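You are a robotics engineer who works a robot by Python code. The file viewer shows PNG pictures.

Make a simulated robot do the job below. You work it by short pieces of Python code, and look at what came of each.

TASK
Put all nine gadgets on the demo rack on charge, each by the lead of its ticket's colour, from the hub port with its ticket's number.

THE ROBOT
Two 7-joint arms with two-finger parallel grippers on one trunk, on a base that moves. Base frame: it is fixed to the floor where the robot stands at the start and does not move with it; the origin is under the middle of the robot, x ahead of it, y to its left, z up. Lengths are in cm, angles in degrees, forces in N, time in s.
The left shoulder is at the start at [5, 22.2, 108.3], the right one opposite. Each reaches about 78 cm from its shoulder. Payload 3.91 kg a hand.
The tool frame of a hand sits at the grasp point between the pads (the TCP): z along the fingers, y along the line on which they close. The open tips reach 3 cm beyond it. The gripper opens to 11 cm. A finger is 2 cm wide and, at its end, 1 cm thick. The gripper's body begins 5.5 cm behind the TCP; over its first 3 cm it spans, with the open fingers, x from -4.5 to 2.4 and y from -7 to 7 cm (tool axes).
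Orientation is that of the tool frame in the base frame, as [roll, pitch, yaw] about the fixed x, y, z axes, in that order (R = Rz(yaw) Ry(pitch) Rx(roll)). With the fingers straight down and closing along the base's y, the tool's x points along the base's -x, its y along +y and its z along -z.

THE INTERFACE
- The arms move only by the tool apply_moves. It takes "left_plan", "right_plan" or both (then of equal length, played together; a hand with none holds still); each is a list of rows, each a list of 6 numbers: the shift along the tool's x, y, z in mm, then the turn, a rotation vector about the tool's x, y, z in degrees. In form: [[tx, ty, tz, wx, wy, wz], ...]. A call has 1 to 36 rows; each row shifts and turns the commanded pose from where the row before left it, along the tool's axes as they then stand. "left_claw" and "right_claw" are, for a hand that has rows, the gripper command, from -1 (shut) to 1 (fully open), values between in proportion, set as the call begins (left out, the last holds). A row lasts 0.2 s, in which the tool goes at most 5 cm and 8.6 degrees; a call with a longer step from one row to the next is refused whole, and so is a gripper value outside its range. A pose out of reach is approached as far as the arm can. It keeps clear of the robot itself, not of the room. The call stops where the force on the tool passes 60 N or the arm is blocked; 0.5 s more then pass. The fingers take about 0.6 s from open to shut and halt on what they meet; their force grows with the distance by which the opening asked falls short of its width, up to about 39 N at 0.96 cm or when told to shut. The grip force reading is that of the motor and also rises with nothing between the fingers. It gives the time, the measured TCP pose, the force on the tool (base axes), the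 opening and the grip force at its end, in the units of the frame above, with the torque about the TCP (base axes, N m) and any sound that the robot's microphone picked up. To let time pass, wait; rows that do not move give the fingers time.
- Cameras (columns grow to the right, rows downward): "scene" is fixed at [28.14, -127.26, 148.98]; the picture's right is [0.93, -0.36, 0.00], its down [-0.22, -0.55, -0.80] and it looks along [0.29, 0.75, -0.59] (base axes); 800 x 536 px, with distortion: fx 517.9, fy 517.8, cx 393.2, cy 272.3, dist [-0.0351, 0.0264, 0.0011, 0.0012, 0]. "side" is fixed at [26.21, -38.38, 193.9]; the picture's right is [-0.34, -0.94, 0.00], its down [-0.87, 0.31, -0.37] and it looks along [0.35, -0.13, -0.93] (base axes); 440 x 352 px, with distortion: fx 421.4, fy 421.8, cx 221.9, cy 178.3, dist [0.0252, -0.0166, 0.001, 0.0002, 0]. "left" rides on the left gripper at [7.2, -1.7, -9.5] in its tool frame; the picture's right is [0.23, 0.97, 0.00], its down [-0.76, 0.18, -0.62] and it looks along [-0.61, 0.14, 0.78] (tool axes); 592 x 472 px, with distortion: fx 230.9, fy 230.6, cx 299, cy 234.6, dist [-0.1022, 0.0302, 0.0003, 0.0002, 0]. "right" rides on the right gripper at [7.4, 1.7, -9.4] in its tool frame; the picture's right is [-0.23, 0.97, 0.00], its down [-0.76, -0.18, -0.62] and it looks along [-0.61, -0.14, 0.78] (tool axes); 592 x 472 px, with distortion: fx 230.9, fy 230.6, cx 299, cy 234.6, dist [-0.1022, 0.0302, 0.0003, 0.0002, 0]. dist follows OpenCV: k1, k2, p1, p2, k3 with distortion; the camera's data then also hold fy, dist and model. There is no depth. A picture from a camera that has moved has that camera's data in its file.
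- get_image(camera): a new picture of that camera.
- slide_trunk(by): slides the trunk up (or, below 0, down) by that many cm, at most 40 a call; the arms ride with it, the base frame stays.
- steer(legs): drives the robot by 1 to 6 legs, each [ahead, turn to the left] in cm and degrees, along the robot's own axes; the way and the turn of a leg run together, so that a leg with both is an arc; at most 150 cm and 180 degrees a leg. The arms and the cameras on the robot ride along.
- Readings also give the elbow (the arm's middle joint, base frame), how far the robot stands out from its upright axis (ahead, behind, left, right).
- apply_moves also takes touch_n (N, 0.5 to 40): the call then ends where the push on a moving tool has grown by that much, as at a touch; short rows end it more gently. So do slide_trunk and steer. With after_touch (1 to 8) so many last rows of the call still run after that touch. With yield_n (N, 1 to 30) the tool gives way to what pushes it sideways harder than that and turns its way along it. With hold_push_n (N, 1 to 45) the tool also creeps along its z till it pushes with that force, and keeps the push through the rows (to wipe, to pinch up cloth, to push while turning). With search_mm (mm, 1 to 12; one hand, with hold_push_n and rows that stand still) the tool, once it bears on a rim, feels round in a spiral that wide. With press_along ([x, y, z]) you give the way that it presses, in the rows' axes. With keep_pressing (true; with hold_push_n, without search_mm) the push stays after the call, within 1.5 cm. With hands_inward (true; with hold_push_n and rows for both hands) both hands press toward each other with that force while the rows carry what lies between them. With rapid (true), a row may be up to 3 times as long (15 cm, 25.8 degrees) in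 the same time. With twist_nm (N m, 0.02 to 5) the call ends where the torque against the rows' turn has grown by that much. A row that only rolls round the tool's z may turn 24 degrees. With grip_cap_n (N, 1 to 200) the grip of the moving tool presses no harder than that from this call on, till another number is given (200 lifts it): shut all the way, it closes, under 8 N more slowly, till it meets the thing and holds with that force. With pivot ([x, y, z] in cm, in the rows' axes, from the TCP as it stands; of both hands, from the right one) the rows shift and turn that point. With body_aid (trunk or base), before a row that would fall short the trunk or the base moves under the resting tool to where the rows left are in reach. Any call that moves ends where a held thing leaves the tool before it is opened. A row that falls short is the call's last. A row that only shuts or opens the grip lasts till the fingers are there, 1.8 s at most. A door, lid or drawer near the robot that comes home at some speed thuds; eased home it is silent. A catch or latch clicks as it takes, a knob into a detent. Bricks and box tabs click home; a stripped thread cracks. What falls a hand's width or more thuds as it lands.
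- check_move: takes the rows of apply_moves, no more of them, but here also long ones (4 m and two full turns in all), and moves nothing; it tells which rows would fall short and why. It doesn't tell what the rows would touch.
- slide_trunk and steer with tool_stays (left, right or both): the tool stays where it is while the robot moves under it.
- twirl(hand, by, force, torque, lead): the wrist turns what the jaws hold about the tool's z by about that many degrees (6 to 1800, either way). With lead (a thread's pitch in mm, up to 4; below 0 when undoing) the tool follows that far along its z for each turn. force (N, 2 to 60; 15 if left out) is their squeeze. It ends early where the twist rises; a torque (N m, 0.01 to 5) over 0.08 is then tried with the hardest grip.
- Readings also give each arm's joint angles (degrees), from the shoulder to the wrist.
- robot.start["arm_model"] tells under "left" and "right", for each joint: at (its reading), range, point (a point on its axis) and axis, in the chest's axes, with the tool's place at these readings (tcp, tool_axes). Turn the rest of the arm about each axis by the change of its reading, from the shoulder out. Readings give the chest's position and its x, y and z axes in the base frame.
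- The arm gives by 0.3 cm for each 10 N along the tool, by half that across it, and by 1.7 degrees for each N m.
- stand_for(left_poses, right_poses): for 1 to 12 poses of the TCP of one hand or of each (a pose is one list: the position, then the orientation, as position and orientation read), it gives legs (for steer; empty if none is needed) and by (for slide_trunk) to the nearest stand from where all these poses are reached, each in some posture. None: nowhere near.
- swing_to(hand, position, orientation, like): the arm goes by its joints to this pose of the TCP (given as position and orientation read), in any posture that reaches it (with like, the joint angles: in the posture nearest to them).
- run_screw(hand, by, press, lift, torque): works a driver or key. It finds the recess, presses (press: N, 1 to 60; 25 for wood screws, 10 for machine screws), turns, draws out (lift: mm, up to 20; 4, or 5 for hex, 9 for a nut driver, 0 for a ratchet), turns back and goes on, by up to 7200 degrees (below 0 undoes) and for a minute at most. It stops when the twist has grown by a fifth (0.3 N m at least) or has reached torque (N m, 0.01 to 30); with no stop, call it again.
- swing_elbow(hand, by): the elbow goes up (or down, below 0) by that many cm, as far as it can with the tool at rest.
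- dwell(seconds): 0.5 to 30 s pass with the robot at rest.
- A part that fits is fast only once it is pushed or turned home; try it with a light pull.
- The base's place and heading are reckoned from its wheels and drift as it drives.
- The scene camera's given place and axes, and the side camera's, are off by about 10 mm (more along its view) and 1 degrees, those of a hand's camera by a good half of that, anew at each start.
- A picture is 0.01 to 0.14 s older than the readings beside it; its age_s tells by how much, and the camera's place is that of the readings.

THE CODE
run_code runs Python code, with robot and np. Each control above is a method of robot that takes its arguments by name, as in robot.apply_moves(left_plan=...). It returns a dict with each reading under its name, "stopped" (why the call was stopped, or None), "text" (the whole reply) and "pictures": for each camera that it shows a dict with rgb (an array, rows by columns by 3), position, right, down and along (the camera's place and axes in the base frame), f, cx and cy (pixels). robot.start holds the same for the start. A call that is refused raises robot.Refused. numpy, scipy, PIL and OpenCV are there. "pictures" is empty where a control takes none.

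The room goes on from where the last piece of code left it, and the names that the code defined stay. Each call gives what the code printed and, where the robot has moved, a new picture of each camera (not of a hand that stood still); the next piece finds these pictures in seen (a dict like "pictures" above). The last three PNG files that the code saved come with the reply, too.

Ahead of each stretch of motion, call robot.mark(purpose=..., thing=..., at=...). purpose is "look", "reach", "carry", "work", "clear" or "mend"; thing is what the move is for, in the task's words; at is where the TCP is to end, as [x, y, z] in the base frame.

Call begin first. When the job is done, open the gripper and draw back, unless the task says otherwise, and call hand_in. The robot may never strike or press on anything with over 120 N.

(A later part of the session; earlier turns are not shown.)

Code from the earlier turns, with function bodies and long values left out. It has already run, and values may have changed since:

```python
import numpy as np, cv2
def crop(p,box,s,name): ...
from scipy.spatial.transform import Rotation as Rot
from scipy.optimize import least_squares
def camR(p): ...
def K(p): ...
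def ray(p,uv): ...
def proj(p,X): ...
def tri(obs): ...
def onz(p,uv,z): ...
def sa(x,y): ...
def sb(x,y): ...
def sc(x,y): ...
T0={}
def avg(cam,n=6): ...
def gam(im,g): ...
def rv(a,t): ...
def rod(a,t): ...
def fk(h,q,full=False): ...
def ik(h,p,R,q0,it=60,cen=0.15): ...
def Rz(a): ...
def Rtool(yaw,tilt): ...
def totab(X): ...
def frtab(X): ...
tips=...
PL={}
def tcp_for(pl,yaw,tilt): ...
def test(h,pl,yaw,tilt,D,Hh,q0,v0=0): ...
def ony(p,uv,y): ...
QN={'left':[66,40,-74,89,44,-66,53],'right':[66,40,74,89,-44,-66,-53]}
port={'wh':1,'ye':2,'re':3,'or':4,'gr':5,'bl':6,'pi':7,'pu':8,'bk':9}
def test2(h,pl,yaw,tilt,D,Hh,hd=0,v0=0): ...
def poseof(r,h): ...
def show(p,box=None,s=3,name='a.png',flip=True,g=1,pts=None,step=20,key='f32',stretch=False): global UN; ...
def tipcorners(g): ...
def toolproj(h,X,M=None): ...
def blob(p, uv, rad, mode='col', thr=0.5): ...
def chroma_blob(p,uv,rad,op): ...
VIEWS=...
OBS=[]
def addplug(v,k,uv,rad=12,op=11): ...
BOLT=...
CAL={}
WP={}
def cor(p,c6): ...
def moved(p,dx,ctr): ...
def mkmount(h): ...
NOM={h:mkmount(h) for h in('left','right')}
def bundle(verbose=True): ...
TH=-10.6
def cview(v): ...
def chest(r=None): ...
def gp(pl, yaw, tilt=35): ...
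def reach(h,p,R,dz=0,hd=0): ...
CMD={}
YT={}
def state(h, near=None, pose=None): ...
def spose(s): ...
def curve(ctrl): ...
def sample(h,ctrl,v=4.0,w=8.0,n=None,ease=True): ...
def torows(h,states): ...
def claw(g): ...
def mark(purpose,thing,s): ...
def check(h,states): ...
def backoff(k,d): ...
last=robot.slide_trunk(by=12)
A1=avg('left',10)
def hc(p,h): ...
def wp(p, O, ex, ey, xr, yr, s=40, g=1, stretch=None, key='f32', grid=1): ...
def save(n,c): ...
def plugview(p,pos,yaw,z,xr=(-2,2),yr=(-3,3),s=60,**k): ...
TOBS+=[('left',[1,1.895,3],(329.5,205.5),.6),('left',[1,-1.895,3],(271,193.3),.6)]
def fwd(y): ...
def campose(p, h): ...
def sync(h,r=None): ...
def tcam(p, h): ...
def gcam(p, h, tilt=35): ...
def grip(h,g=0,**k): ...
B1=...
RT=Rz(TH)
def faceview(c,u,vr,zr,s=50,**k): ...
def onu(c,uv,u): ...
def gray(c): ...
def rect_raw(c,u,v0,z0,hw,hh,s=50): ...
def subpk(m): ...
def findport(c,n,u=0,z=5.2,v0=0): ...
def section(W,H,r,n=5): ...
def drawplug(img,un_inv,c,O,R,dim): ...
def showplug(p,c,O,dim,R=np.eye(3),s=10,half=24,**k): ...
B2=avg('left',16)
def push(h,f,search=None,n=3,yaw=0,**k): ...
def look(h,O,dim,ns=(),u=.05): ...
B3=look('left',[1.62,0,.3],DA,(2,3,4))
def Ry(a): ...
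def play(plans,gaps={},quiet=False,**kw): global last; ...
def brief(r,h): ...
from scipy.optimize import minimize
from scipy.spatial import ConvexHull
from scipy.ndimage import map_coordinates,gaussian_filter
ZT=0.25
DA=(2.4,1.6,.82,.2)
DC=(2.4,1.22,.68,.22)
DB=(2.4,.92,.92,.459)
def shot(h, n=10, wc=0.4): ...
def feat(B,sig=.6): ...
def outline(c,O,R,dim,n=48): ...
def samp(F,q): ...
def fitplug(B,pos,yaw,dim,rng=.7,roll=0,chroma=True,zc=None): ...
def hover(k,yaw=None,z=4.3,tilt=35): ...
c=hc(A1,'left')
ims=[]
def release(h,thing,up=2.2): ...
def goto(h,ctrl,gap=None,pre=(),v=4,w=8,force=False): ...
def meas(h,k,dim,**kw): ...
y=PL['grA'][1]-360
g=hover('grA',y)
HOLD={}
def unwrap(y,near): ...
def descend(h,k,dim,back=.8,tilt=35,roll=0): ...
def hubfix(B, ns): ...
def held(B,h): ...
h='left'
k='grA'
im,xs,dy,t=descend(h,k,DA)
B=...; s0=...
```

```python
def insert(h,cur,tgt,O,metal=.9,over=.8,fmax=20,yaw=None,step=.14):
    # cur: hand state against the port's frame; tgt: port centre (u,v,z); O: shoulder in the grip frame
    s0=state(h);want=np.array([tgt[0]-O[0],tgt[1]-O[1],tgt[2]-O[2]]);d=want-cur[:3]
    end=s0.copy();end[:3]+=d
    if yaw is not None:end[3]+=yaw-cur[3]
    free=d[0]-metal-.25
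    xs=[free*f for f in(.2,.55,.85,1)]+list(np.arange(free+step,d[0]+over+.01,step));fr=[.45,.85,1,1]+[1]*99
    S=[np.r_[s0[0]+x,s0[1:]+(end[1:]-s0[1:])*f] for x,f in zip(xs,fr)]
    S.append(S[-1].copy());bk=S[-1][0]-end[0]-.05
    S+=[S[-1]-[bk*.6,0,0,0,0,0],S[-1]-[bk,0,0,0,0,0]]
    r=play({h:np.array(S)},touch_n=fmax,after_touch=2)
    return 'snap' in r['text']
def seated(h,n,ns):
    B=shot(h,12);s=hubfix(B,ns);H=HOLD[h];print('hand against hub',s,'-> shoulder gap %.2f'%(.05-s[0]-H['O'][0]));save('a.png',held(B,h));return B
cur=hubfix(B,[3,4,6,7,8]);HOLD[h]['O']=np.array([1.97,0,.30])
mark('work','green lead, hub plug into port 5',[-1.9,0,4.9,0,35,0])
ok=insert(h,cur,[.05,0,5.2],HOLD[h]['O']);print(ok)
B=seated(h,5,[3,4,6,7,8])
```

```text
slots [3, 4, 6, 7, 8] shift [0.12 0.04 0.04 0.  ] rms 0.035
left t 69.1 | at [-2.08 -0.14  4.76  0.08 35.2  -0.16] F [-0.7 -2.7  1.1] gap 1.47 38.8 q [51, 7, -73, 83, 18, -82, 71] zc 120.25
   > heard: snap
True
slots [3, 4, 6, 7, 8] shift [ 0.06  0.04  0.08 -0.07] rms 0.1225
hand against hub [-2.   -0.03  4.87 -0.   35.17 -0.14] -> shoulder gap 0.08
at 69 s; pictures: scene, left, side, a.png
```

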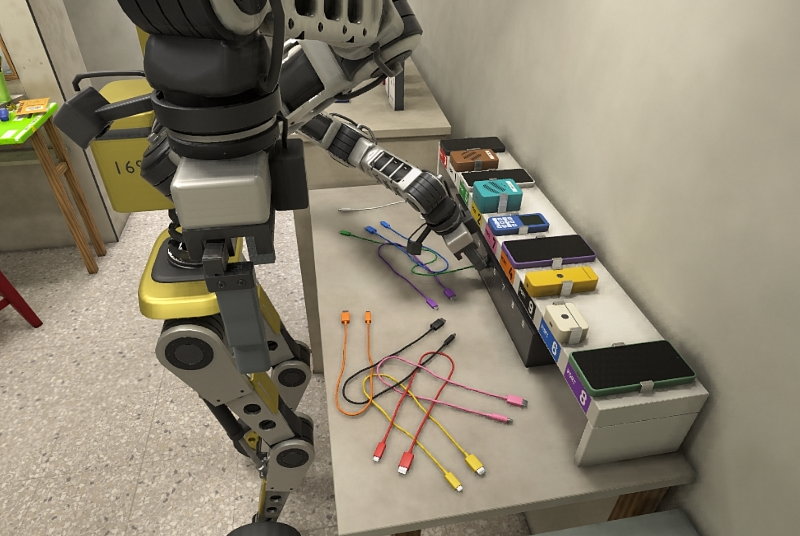

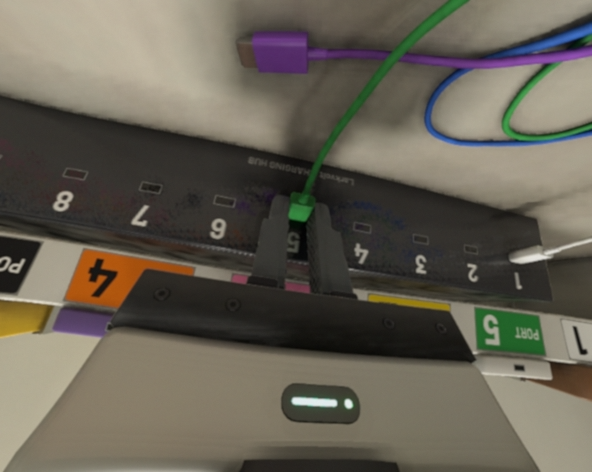

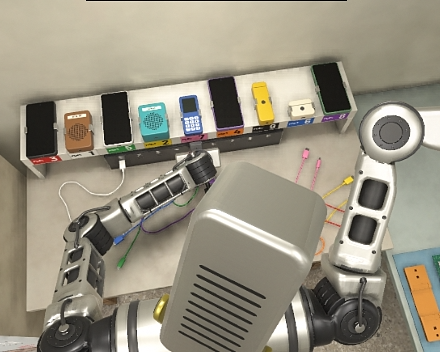

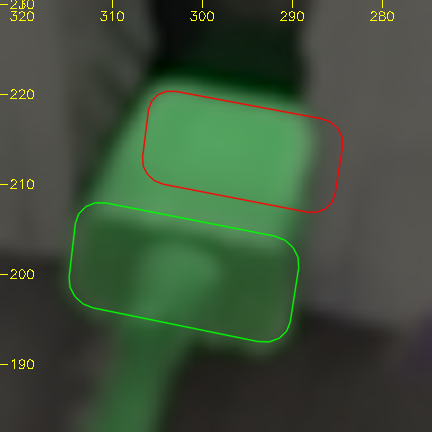

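```python
h='left';s0=state(h);g=np.array([-17,31,17,-110,28,0]);mark('clear','green lead, hub plug',g)
r=goto(h,[s0+[-1.5,0,2.5,0,0,0],[-10,3,13,-5,35],[-15,20,17,-60,30],g],3.8,pre=[s0])
c,C=chest();q0=np.array(last['right_joint angles'])
for tgt in([-20,-20,22,35,30,0],[-25,-30,28,30,25,0]):
    p,R=spose(tgt);q1,e,mg,el=ik('right',C.T@(p-c),C.T@R,QN['right']);print(q1.round(),e,mg)
    for t in np.linspace(0,1,9):
        pp,Rt,P,A=fk('right',q0+(q1-q0)*t,True);print('  ',totab(C@pp+c).round(),totab(C@P[3]+c).round(),(RT.T@C@Rt[:,2]).round(2))
```

```text
left t 73.4 | at [ -17.14   30.94   17.07 -109.76   27.8     0.27] F [ 0.4  0.2 -0.2] gap 3.79 0.1 q [54, 73, -54, 107, 108, -88, -79] zc 120.27
[ 68.  84. -64. 143.  79. -66.  25.] 2.9565343720228466e-14 1.0826676652871754
   [-39. -53.  47.] [-27. -28.  58.] [ 0.  0. -1.]
   [-53. -57.  51.] [-27. -32.  55.] [-0.38 -0.35 -0.86]
   [-63. -53.  62.] [-27. -36.  51.] [-0.81 -0.42 -0.41]
   [-64. -42.  75.] [-29. -39.  48.] [-0.96 -0.18  0.21]
   [-54. -28.  84.] [-31. -42.  45.] [-0.67  0.24  0.71]
   [-36. -17.  81.] [-34. -44.  42.] [-0.05  0.61  0.79]
   [-19. -12.  66.] [-37. -46.  40.] [0.54 0.75 0.38]
   [-13. -14.  45.] [-41. -48.  39.] [ 0.73  0.61 -0.31]
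   [-21. -20.  25.] [-45. -49.  39.] [ 0.41  0.29 -0.87]
[ 72. 108. -55. 139. 106. -73.   3.] 4.66295421368759e-14 4.802471144216071
   [-39. -53.  47.] [-27. -28.  58.] [ 0.  0. -1.]
   [-53. -58.  50.] [-28. -33.  55.] [-0.35 -0.35 -0.87]
   [-66. -56.  60.] [-29. -38.  51.] [-0.8  -0.43 -0.43]
   [-69. -45.  74.] [-32. -42.  48.] [-0.96 -0.17  0.21]
   [-59. -32.  84.] [-36. -46.  45.] [-0.63  0.25  0.73]
   [-40. -23.  83.] [-41. -48.  43.] [0.07 0.57 0.82]
   [-22. -21.  70.] [-46. -49.  42.] [0.7  0.62 0.36]
   [-17. -25.  49.] [-52. -49.  42.] [ 0.83  0.43 -0.37]
   [-25. -30.  31.] [-57. -48.  44.] [ 0.37  0.21 -0.91]
at 73 s; pictures: scene, left, side
```

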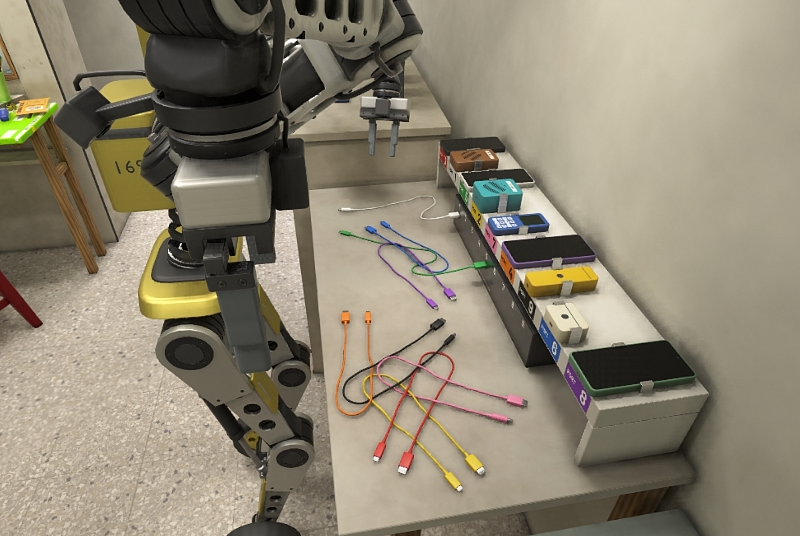

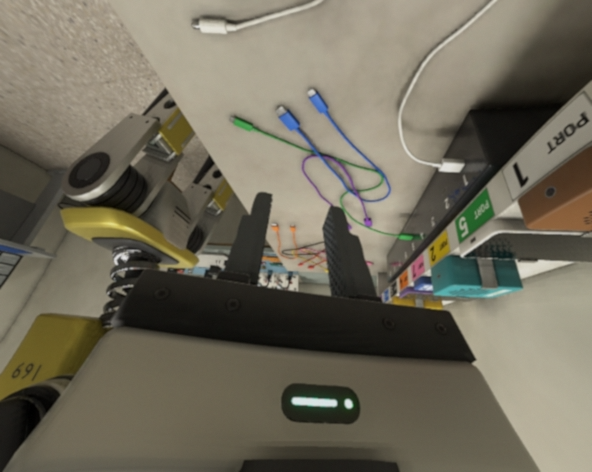

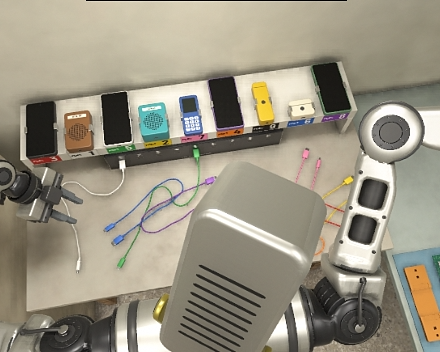

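```python
h='right';tgt=[-15,-15,23,35,33,0];p,R=spose(tgt);q1,e,mg,el=ik(h,C.T@(p-c),C.T@R,QN[h]);print(q1.round(),mg)
mark('reach','black lead, hub plug',hover('bkA'))
try:
    r=robot.swing_to(hand=h,position=[float(x) for x in p],orientation=[float(x) for x in Rot.from_matrix(R).as_euler('xyz',degrees=True)],like=[float(x) for x in q1])
    last=r;YT[h]=35;CMD[h]=(p,R);brief(r,h)
except robot.Refused as ex: print('refused',ex)
```

```text
[ 74.  68. -69. 136.  73. -70.  33.] 8.276380510670975
right t 81.3 | at [-14.96 -15.03  23.    34.95  33.3    0.08] F [ 0.7  0.3 -0.9] gap 11.01 0.0 q [68, 67, -64, 136, 72, -71, 32] zc 120.83
at 81 s; pictures: scene, right, side
```

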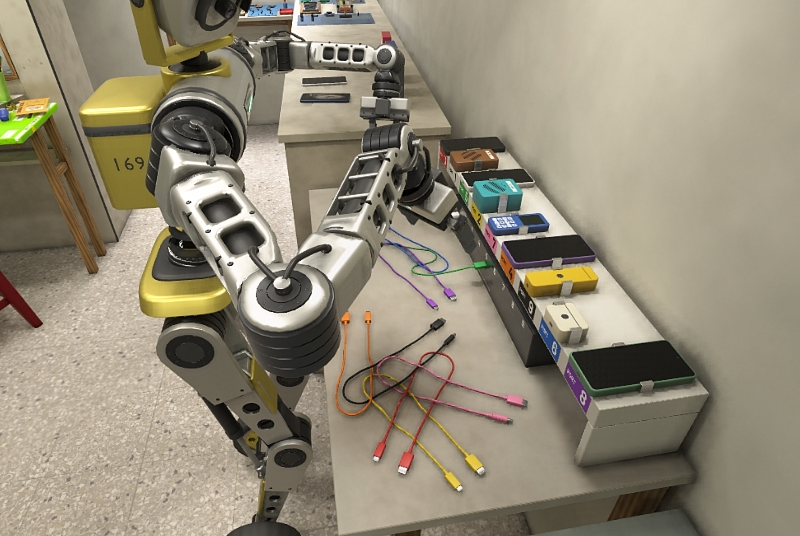

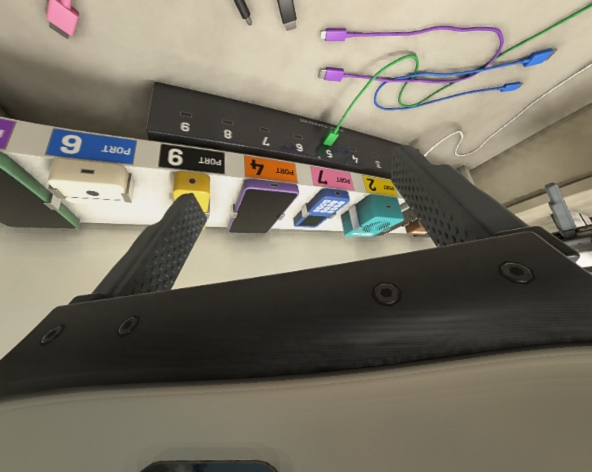

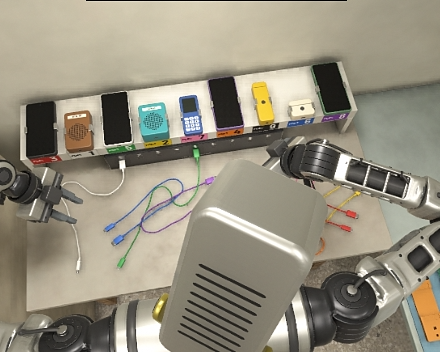

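```python
h='right';R5=shot(h,12);print(R5['s'],hubfix(R5,[4,6,7,8,9]))
save('b.png',faceview(R5,.1,(-36,14),(9,19),28,g=.8,grid=2))
g=hover('bkA');r=goto(h,[g+[-1,-1,8,0,0,0],g],3.8)
B=meas(h,'bkA',DA,chroma=False);R6=B
p,y,im=fitplug(B,PL['bkS'][0],PL['bkS'][1],DB,chroma=False);print(PL['bkS'],p,y);save('c.png',im)
```

```text
slots [7, 9] shift [0.12 0.03 0.11 0.03] rms 0.0775
[-15.01 -14.98  22.99  35.04  33.33   0.1 ] [-14.88 -14.95  23.1   35.07  33.33   0.1 ]
right t 83.0 | at [-14.09 -12.17   4.26  34.56  35.     0.08] F [-0.2  0.4  0. ] gap 3.74 0.0 q [45, 57, -78, 122, 34, -51, 39] zc 120.85
bkA was [-13.28 -11.6 ] 34.6 now [-13.21 -11.66] 35.1 hand [-14.04 -12.13   4.26  34.58  35.01   0.1 ]
(array([-12.02, -16.23,   0.56]), np.float64(42.42433843081567)) [-11.96 -16.15] 43.628147152711705
at 83 s; pictures: scene, right, side, b.png, a.png, c.png
```

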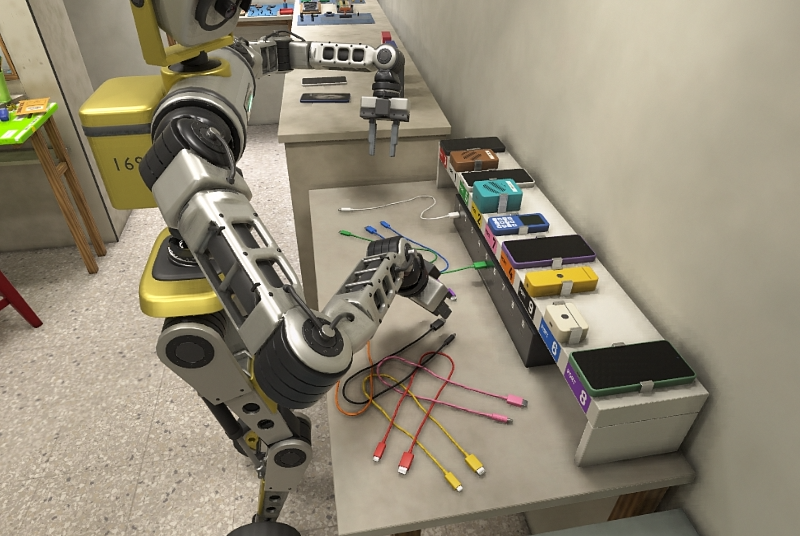

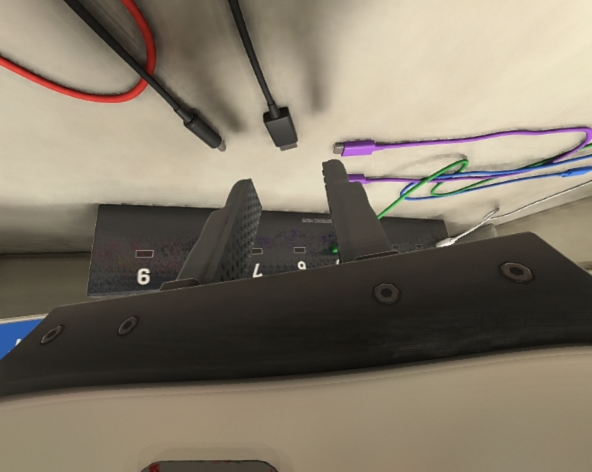

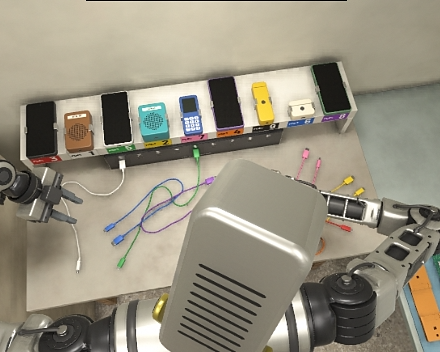

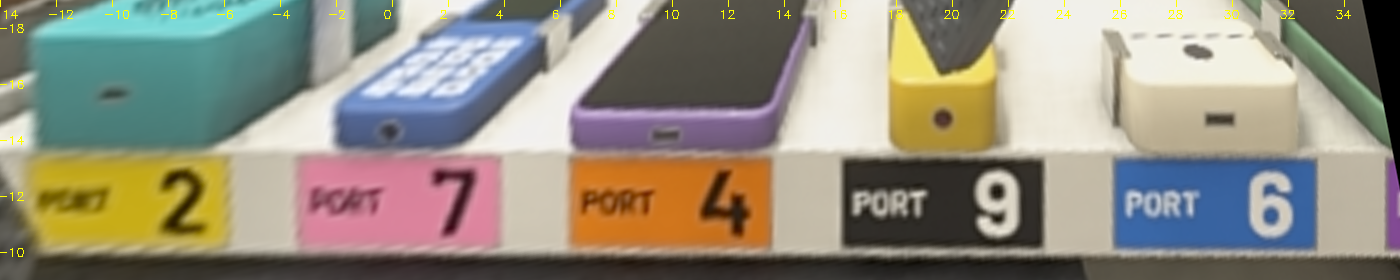

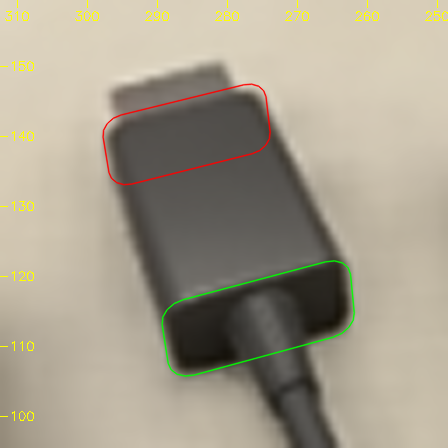

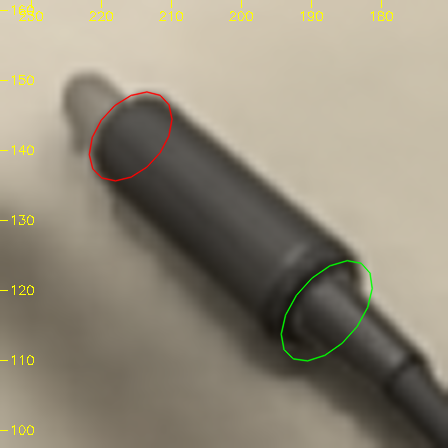

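```python
def descend(h,k,dim,back=.85,tilt=35,roll=0,proll=0):
    s0=state(h);y=unwrap(PL[k][1],s0[3]);g=PL[k][0][:2]-back*fwd(y)
    S=list(sample(h,[[*g,min(2.5,s0[2]),y,tilt,roll],[*g,ZT+.55,y,tilt,roll]],v=1.2,w=6,ease=False))+[np.array([*g,z,y,tilt,roll]) for z in ZT+np.arange(.42,-.6,-.1)]
    S.append(S[-1]+[0,0,.06,0,0,0])
    r=play({h:np.array(S)},touch_n=2.5,after_touch=1)
    B=shot(h,8,wc=0);s=B['s'];CMD[h]=(B['tool'][0],spose(S[-1])[1])
    p,yy,im=fitplug(B,PL[k][0],y,dim,rng=.35,zc=s[2]-.11+dim[2]/2,chroma=k[:2] not in('wh','bk'),roll=proll);d=Rz(-s[3])[:2,:2]@(p-s[:2])
    O=[d[0]+dim[0]/2,0,dim[2]/2-.11];HOLD[h]=dict(k=k,O=np.array(O),dim=dim,tilt=tilt,B=B)
    print('in grip frame: shoulder %.2f side %.2f yaw %.1f'%(O[0],d[1],yy-s[3]),'z',s[2].round(2));return im,O[0],d[1],'a touch' in r['text']
NAME=dict(wh='white',gr='green',bl='blue',pu='purple',bk='black',pi='pink',ye='yellow',re='red');NAME['or']='orange'
def pickA(h,c,mid,ns):
    global B,cur
    k=c+'A';im,xs,dy,t=descend(h,k,DA)
    if not(t and 1.75<xs<2.3 and abs(dy)<.4): save('a.png',im);print('check first');return
    r=grip(h)
    if not 1.35<r[h+'_finger_gap']<1.6: print('odd grip');return
    s0=state(h);n=port[c]
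    goal=np.array([.05-3-xs,(5-n)*5.2,5.2-HOLD[h]['O'][2],0,35,0]);mark('carry','%s lead, hub plug to port %d'%(NAME[c],n),goal)
    r=goto(h,[s0+[0,0,4,0,0,0]]+mid+[goal+[-4,0,.5,0,0,0],goal],v=3.5,w=7.5)
    if r:
        B=shot(h,14);cur=hubfix(B,ns);print(B['s'],cur);save('a.png',np.hstack([im[:432,:432],held(B,h)]))
pickA('right','bk',[[-12,-16,7,15,35]],[4,6,7,8])
print(proj(tcam(B,'right'),[[.94,1.87,3],[.94,-1.87,3]]))
show(R6,(235,145,345,205),8,'b.png',step=10,pts=proj(tcam(B,'right'),[[.94,1.87,3],[.94,-1.87,3],[-.94,1.87,3],[-.94,-1.87,3]]))
```

```text
(resync)
right t 86.8 | at [-13.95 -12.33   0.22  34.96  34.9    0.08] F [0.6 0.5 0.5] gap 3.74 0.0 q [41, 55, -79, 116, 30, -46, 39] zc 120.85
   > a touch in row 11; it went on from row 15
in grip frame: shoulder 2.35 side -0.05 yaw -0.1 z 0.21
check first
[[320.37 162.34]
 [251.93 177.7 ]]
at 87 s; pictures: scene, right, side, a.png, b.png
```

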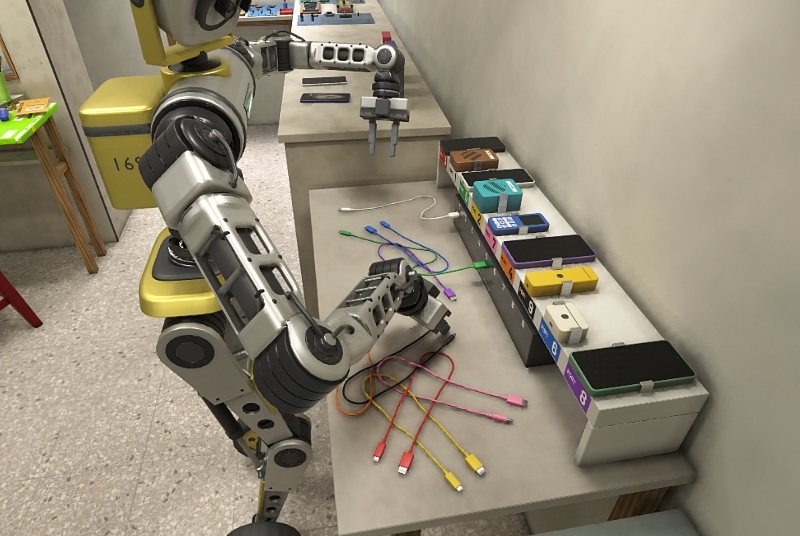

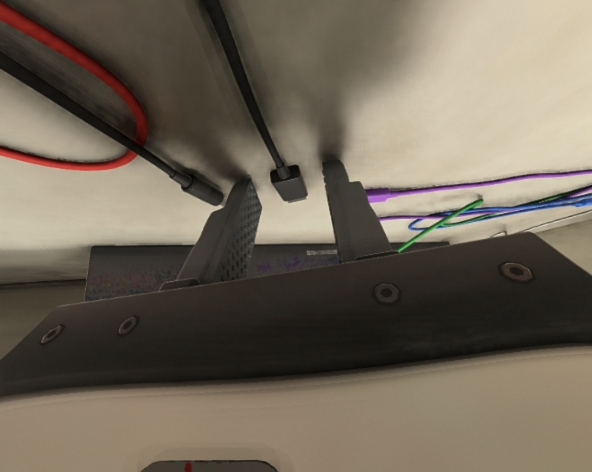

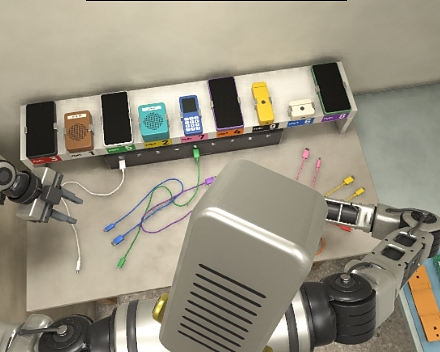

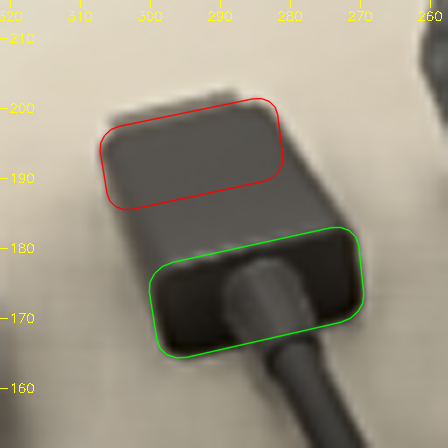

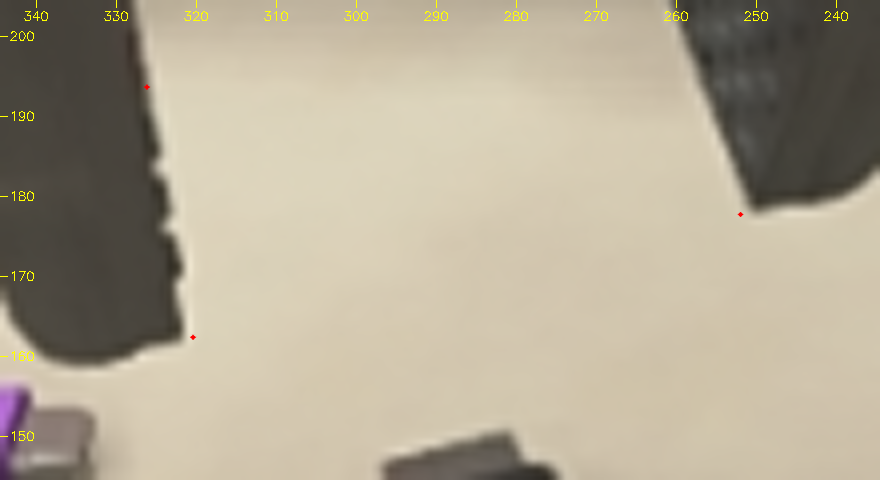

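```python
def nomview(B,h):
    q=dict(B)
    if 'tool' in B:
        p,R=B['tool'];n=NOM[h];q['position']=p+R@n['position']
        for k in('right','down','along'):q[k]=R@n[k]
    return q
def addview(name,B,h,ns=(),plugs=()):
    VIEWS[name]=dict(p=nomview(B,h),cam=h,st=1);c=B if 'tool' in B else hc(B,h)
    for n in ns:
        f=findport(c,n,.05)
        if f is not None and f[1]>.6:OBS.append((name,'p%d'%n,f[0],.25));T0['p%d'%n]=frtab([.05,(5-n)*5.2,5.2])
        else:print(name,n,'not found',f and f[1])
    for k,dm,zc in plugs:
        p,y,im=fitplug(c,PL[k][0],PL[k][1],dm,chroma=k[:2] not in('wh','bk'),zc=zc);OBS.append((name,k,proj(c,frtab([*p,zc]))[0],.5))
addview('B1',B1,'left',(2,3,4,5));addview('B2',B2,'left',(2,3,4));addview('B3',B3,'left',(2,3,4))
addview('R5',R5,'right',(6,7,8,9),[('puA',DA,.66),('puS',DC,.59)]);addview('R6',R6,'right',(6,9),[('bkA',DA,.66),('puS',DC,.59)])
addview('R7',HOLD['right']['B'],'right',(),[('bkA',DA,.51)])
G=avg('left',8);Lp=shot('left',8);addview('Lp',Lp,'left',(),[('blA',DA,.66),('blS',DC,.59)])
TOBS[:]=[t for t in TOBS if abs(t[1][1])>5]+[('left',[1,1.895,3],(329.7,205.5),.5),('left',[1,-1.895,3],(271,193.5),.5),('left',[-1,1.895,3],(322,228.5),1.),('right',[1,1.87,3],(321.6,162.3),.4),('right',[1,-1.87,3],(250.2,178.2),.4)]
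import inspect
def bundle(verbose=True):
    names=sorted({o[1] for o in OBS});hv=[v for v in VIEWS if VIEWS[v]['st'] is not None];sts=sorted({VIEWS[v]['st'] for v in hv}-{1})
    blocks=[('c',c,6) for c in('scene','side','left','right')]+[('v',v,6) for v in hv]+[('s',s,3) for s in sts]+[('p',n,3) for n in names]+[('b',0,4),('f',0,2),('z',0,2)]
    x0=[];sl={}
    for t,n,k in blocks:
        sl[t,n]=slice(len(x0),len(x0)+k);d=CAL.get((t,n))
        if d is None: d=T0[n] if t=='p' else np.zeros(k)
        x0+=list(d)
    def view(x,v):
        V=VIEWS[v];p=V['p']
        if V['st'] is not None:
            p=moved(p,x[sl['v',v]],np.array(p['position']))
            if V['st']!=1: s=x[sl['s',V['st']]];p=moved(p,np.array([s[0],s[1],0,0,0,s[2]]),np.array([12.,-20,0]))
        return cor(p,x[sl['c',V['cam']]])
    byv={v:[o for o in OBS if o[0]==v] for v in VIEWS}
    def res(x,det=False):
        r=[];D={}
        for v,os in byv.items():
            if not os: continue
            e=proj(view(x,v),[x[sl['p',o[1]]] for o in os])-np.array([o[2] for o in os]);D[v]=[(o[1],ee) for o,ee in zip(os,e)]
            r.append((e/np.array([o[3] for o in os])[:,None]).ravel())
        fw,fz=x[sl['f',0]];z,rec=x[sl['z',0]];cm={h:cor(NOM[h],x[sl['c',h]]) for h in NOM}
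        for h,X,uv,sg in TOBS:
            e=proj(cm[h],[X[0]*fw,X[1]+np.sign(X[1])*rec,fz])[0]-uv;r.append(e/sg);D.setdefault('f'+h,[]).append((str(X),e))
        b=x[sl['b',0]]
        for h in BOLT:
            e=proj(cm[h],[[b[0],y,b[1]] for y in(-b[3],-b[2],b[2],b[3])])-BOLT[h];r.append(e.ravel()/1.2);D['b'+h]=[('b',ee) for ee in e]
        r.append([(fw-1)/.05,(fz-3)/.05,(b[0]-2.4)/.2,rec/.2])
        for c in('scene','side'): r.append(x[sl['c',c]]/np.array([1,1,2,1,1,1]))
        for c in('left','right'): r.append(x[sl['c',c]]/np.array([.6,.6,1.5,.6,.6,.6]))
        for v in hv: r.append(x[sl['v',v]]/np.array([.08,.08,.08,.12,.12,.12]))
        for s in sts: r.append(x[sl['s',s]]/1.5)
        r.append([(x[sl['p',k]][2]-z+(0.07 if k[2]=='S' and k[:2] not in('wh','bk','pi') else 0))/.04 for k in tips])
        P=np.array([x[sl['p','p%d'%n]] for n in range(2,10)]);r.append(np.diff(P,2,axis=0).ravel()/.003);r.append([(P[0,2]-P[-1,2])/.01])
        return D if det else np.concatenate(r)
    s=least_squares(res,np.array(x0,float),loss='soft_l1',f_scale=2,max_nfev=25,x_scale='jac');x=s.x
    for k in sl:CAL[k]=x[sl[k]].copy()
    for n in names:WP[n]=CAL['p',n]
    for v,l in res(x,True).items(): print(v,round(np.sqrt(np.mean([e@e for n,e in l])),2),[(n,e.round(1)) for n,e in l if np.linalg.norm(e)>1.6],CAL.get(('v',v),''))
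    for k in sl:
        if k[0] in'csbfz':print(k,CAL[k])
old={h:CAL['c',h].copy() for h in NOM};print(gcam(A1,'left')['position'],gcam(R6,'right')['position'])
bundle();print(old,totab(WP['p2']),totab(WP['p9']),totab(WP['bkA']));print(gcam(A1,'left')['position'],gcam(R6,'right')['position'])
```

```text
R5 6 not found 0.5831894
[-13.53  -1.88   6.63] [-10.35   1.78   6.83]
scene 0.34 [] 
side 0.35 [] 
L0 0.78 [('tabFL', array([0.1, 2.2]))] [ 0.   -0.    0.02 -0.06 -0.02  0.03]
R0 0.18 [] [-0.    0.01 -0.01  0.04  0.02 -0.02]
L1 0.33 [] [ 0.04  0.    0.   -0.04 -0.09 -0.01]
R1 0.35 [] [ 0.01 -0.03 -0.02 -0.08  0.01 -0.11]
L3 0.59 [] [-0.03 -0.03 -0.03 -0.04 -0.04  0.02]
B1 0.08 [] [-0.01  0.06 -0.02  0.02  0.02 -0.01]
B2 0.08 [] [ 0.02 -0.01  0.02  0.03 -0.02 -0.01]
B3 0.09 [] [-0.04 -0.07 -0.1   0.01  0.05 -0.04]
R5 0.17 [] [-0.03  0.02  0.04  0.02 -0.01  0.04]
R6 0.15 [] [ 0.    0.01  0.08 -0.01 -0.06  0.04]
R7 0.15 [] [ 0.03  0.01  0.06  0.01 -0.04 -0.  ]
Lp 0.16 [] [ 0.01  0.05 -0.03  0.06 -0.02 -0.  ]
fleft 0.8 [] 
fright 0.18 [] 
bleft 0.48 [] 
bright 0.54 [] 
('c', 'scene') [-1.13 -0.7   0.15 -0.63 -0.58 -0.53]
('c', 'side') [ 0.53  0.85  0.3  -0.24  0.73  0.45]
('c', 'left') [ 0.05 -0.31 -1.53 -0.15 -0.02  0.3 ]
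('c', 'right') [ 0.52  0.8   1.51 -0.34  0.05  0.09]
('s', 0) [-0.28  0.47 -0.07]
('b', 0) [ 2.33 -6.45  2.54  4.65]
('f', 0) [0.96 3.  ]
('z', 0) [80.49  0.12]
{'left': array([ 0.04, -0.28, -1.2 ,  0.01,  0.05,  0.19]), 'right': array([ 0.48,  0.77,  1.76, -0.26,  0.13,  0.05])} [-0.17 15.54  5.29] [ -0.34 -20.91   5.29] [-13.24 -11.66   0.7 ]
[-13.86  -1.92   6.7 ] [-10.58   1.85   6.93]
at 87 s; pictures: none, as the robot has not moved
```

```python
HU=-.18;HZ=5.27;ZT=.28;ZOFF=.08
def hubfix(B,ns,thr=.68):
    ob=[]
    for n in ns:
        f=findport(B,n,HU,HZ)
        if f is not None and f[1]>thr:ob.append((n,f[0]))
    def res(x):
        c=moved(B,np.r_[RT@x[:3],0,0,x[3]],B['tool'][0]);return np.r_[np.concatenate([(proj(c,frtab([HU,(5-n)*5.2,HZ]))[0]-q)/.2 for n,q in ob]),x[0]/.15,x[3]/.2]
    s=least_squares(res,np.zeros(4));print('slots',[n for n,q in ob],'shift',s.x,'rms',(np.sqrt(np.mean(s.fun[:-2]**2))*.2).round(2))
    return B['s']+np.r_[s.x,0,0]
def ingrip(h,k,dim,tilt=35,proll=0,hh=None):
    B=shot(h,8,wc=0);s=B['s'];hh=(hh or dim[2])/2
    p,yy,im=fitplug(B,PL[k][0],s[3],dim,rng=.4,zc=s[2]-ZOFF+hh,chroma=k[:2] not in('wh','bk'),roll=proll);d=Rz(-s[3])[:2,:2]@(p-s[:2])
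    O=[d[0]+dim[0]/2,0,hh-ZOFF];HOLD[h]=dict(k=k,O=np.array(O),dim=dim,tilt=tilt,B=B)
    print('in grip frame: shoulder %.2f side %.2f yaw %.1f'%(O[0],d[1],yy-s[3]),'z',s[2].round(2));return im,O[0],d[1]
def descend(h,k,dim,back=.75,tilt=35,roll=0,proll=0):
    s0=state(h);y=unwrap(PL[k][1],s0[3]);g=PL[k][0][:2]-back*fwd(y)
    S=list(sample(h,[[*g,min(2.5,s0[2]),y,tilt,roll],[*g,ZT+.5,y,tilt,roll]],v=1.2,w=6,ease=False))+[np.array([*g,z,y,tilt,roll]) for z in ZT+np.arange(.38,-.7,-.1)]
    S.append(S[-1]+[0,0,.06,0,0,0])
    r=play({h:np.array(S)},touch_n=2.5,after_touch=1)
    im,xs,dy=ingrip(h,k,dim,tilt,proll);CMD[h]=(HOLD[h]['B']['tool'][0],spose(S[-1])[1])
    return im,xs,dy,'a touch' in r['text']
def carryA(h,c,mid,ns,im):
    global B,cur
    r=grip(h)
    if not 1.35<r[h+'_finger_gap']<1.6: print('odd grip');return
    s0=state(h);n=port[c];xs=HOLD[h]['O'][0]
    goal=np.array([HU-2.8-xs,(5-n)*5.2,HZ-HOLD[h]['O'][2],0,35,0]);mark('carry','%s lead, hub plug to port %d'%(NAME[c],n),goal)
    r=goto(h,[s0+[0,0,4,0,0,0]]+mid+[goal+[-4,0,.5,0,0,0],goal],v=3.5,w=7.5)
    if r:
        B=shot(h,14);cur=hubfix(B,ns);print(B['s'],cur);save('a.png',np.hstack([im[:432,:432],held(B,h)]))
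def pickA(h,c,mid,ns):
    im,xs,dy,t=descend(h,c+'A',DA)
    if not(t and 1.7<xs<2.35 and abs(dy)<.4): save('a.png',im);print('check first');return
    carryA(h,c,mid,ns,im)
def plugA(h,c,ns,**k):
    global B
    n=port[c];O=HOLD[h]['O'];mark('work','%s lead, hub plug into port %d'%(NAME[c],n),[HU-O[0],(5-n)*5.2,HZ-O[2],0,35,0])
    ok=insert(h,cur,[HU,(5-n)*5.2,HZ],O,**k)
    B=shot(h,12);s=hubfix(B,ns);Op=np.array([HU,(5-n)*5.2,HZ])-s[:3];print('snap',ok,'port in grip frame',Op,'assumed',O);save('a.png',held(B,h));return ok
h='right';im,xs,dy=ingrip(h,'bkA',DA)
carryA(h,'bk',[[-12,-16,7,15,35]],[4,6,7,8],im)
```

```text
in grip frame: shoulder 2.26 side -0.03 yaw 0.3 z 0.21
right t 87.4 | at [-13.96 -12.23   0.35  35.11  34.9    0.16] F [-0.1 -0.2  0.4] gap 1.47 38.8 q [41, 55, -79, 116, 30, -46, 39] zc 120.85
right t 89.4 | at [ -5.01 -20.65   5.05   0.11  34.8    0.16] F [-0.9  0.2  0. ] gap 1.47 38.8 q [45, 52, -68, 109, 30, -64, 61] zc 120.82
slots [6, 7, 8] shift [0.28 0.11 0.11 0.01] rms 0.09
[ -5.15 -20.72   4.96   0.12  34.78   0.15] [ -4.87 -20.61   5.07   0.12  34.78   0.15]
at 89 s; pictures: scene, right, side, a.png
```

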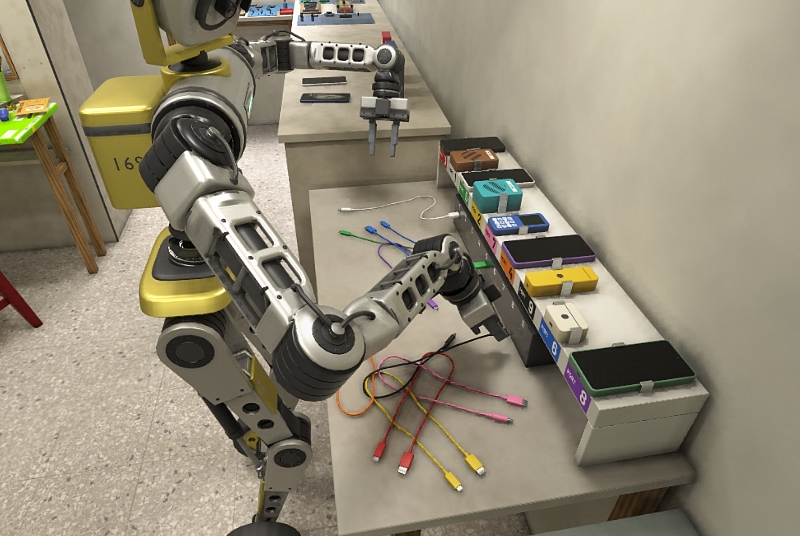

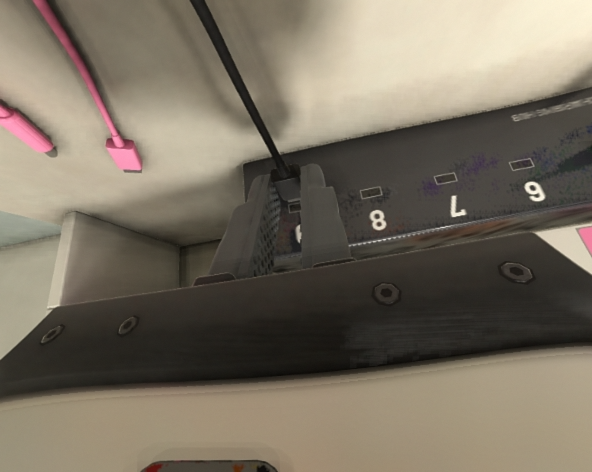

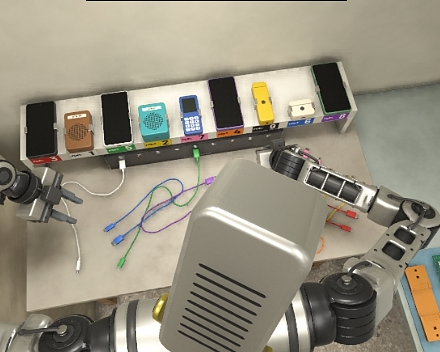

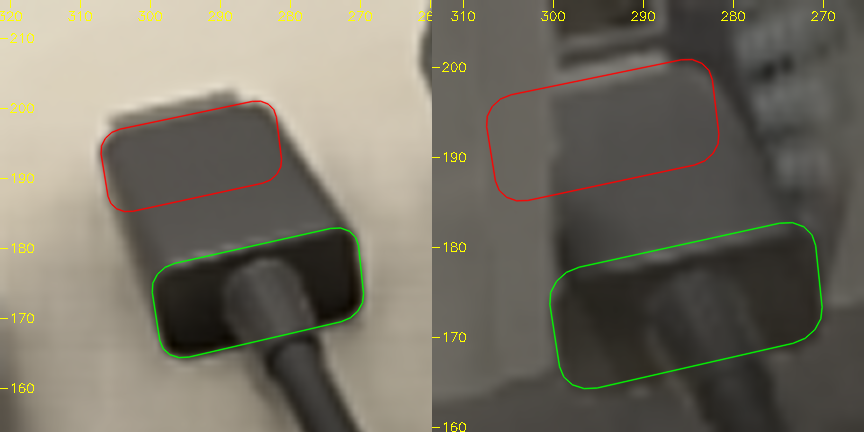

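```python
ok=plugA('right','bk',[6,7,8])
```

```text
right t 93.8 | at [ -2.63 -20.84   4.79   0.1   35.3    0.  ] F [ 1.1 -1.1  1.4] gap 1.47 39.1 q [46, 50, -68, 103, 32, -62, 58] zc 120.82
   > heard: snap
slots [7, 8] shift [ 0.23  0.09  0.12 -0.04] rms 0.07
snap True port in grip frame [2.25 0.02 0.43] assumed [2.26 0.   0.33]
at 94 s; pictures: scene, right, side, a.png
```

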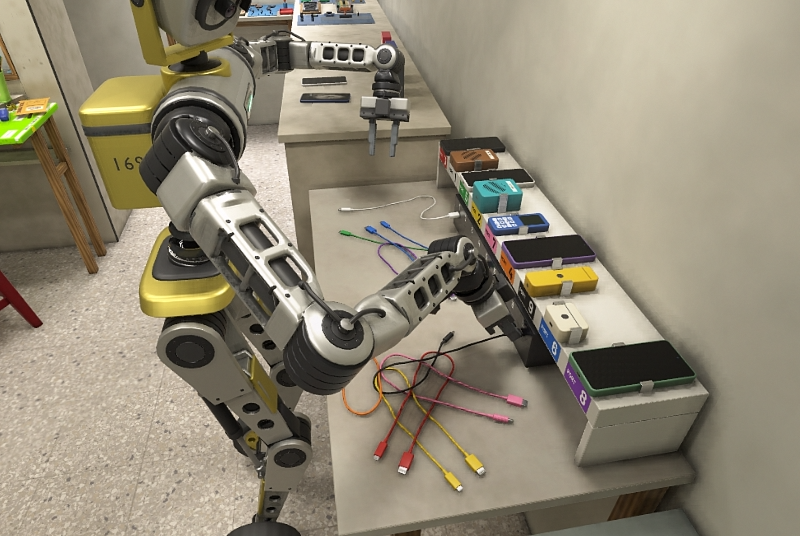

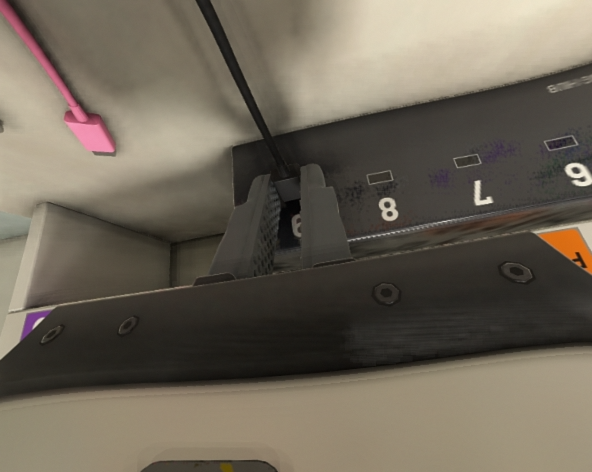

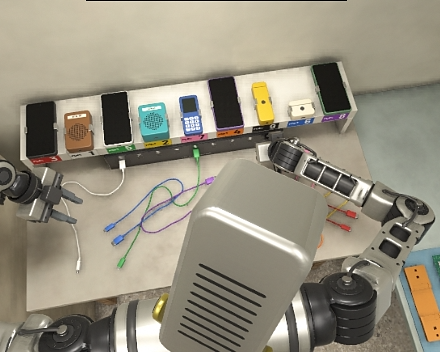

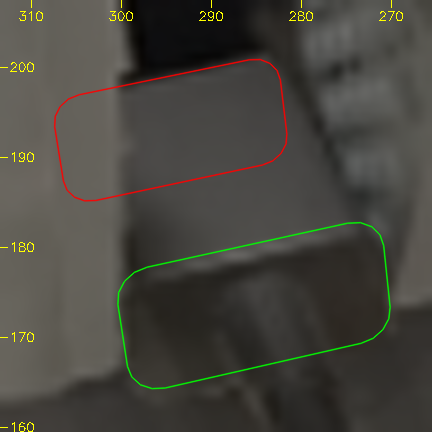

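```python
def leave(h,thing,ctrl,nextthing,gap=3.8):
    s0=state(h);mark('reach',nextthing,ctrl[-1])
    return goto(h,[s0+[-1.5,0,2.5,0,0,0]]+list(ctrl),gap,pre=[s0])
for k in tips:
    if k not in('grA','whA','bkA'):PL[k]=(totab(WP[k])[:2],PL[k][1])
h='right';print(PL['puA']);g=hover('puA',z=5)
r=leave(h,'black',[[-10,-17,13,-10,35],g+[-1,-2,8,10,0,0],g],'purple lead, hub plug')
if r: B=meas(h,'puA',DA)
```

```text
(array([-8.44, -2.74]), np.float64(-74.12732320656943))
right t 97.2 | at [ -8.71  -1.97   5.04 -74.36  35.    -0.08] F [-1.2  0.2  0. ] gap 3.77 0.0 q [67, -2, -93, 68, 50, -109, 145] zc 120.79
puA was [-8.44 -2.74] -74.1 now [-8.41 -2.8 ] -76.6 hand [ -8.68  -1.95   5.   -74.32  34.97  -0.06]
at 97 s; pictures: scene, right, side, a.png
```

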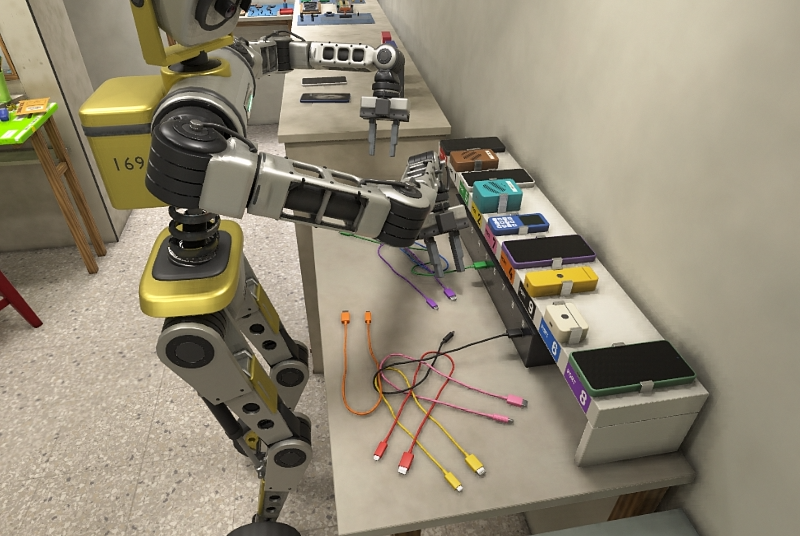

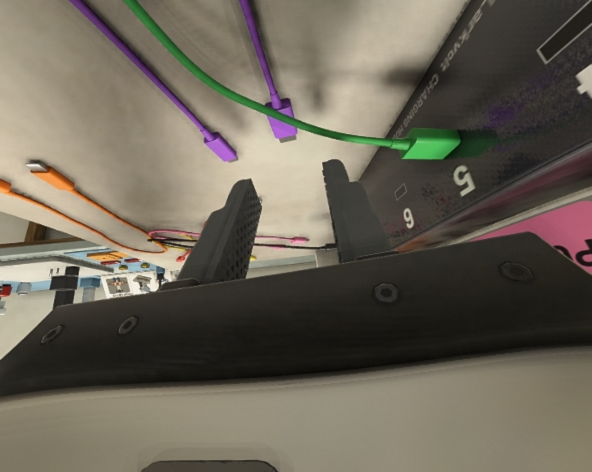

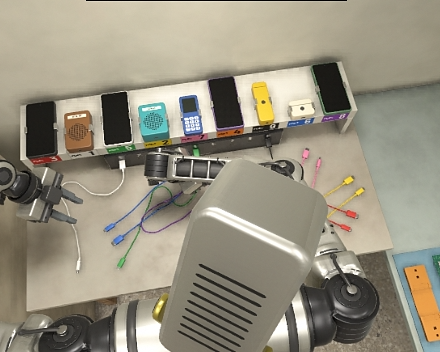

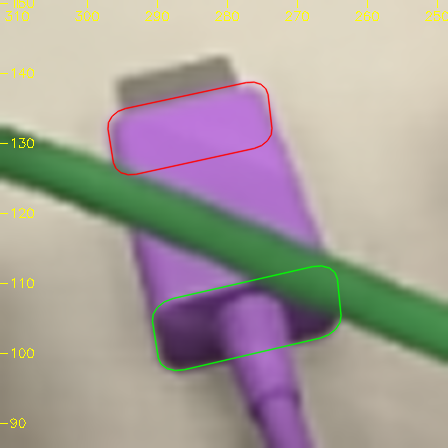

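```python
pickA('right','pu',[[-11,-8,8,-45,35],[-11,-14,7,-5,35]],[3,4,6,7])
```

```text
(resync)
right t 101.2 | at [ -8.56  -2.08   0.22 -76.56  34.9   -0.08] F [0.1 0.  0.3] gap 3.76 0.2 q [62, -5, -95, 59, 47, -103, 144] zc 120.79
   > a touch in row 12; it went on from row 16
in grip frame: shoulder 2.28 side 0.01 yaw -1.6 z 0.19
right t 101.8 | at [ -8.56  -2.08   0.22 -76.6   34.9    0.  ] F [-0.2  0.1  0.1] gap 1.48 38.9 q [62, -5, -95, 59, 47, -103, 144] zc 120.79
right t 105.0 | at [ -5.24 -15.62   5.07   0.06  34.8    0.08] F [ 0.6  0.3 -0.2] gap 1.47 39.2 q [79, 44, -111, 109, 33, -59, 88] zc 120.68
slots [6, 7] shift [ 0.13  0.09  0.08 -0.  ] rms 0.08
[ -5.3  -15.59   5.02   0.06  34.9    0.06] [ -5.17 -15.5    5.1    0.06  34.9    0.06]
at 105 s; pictures: scene, right, side, a.png
```

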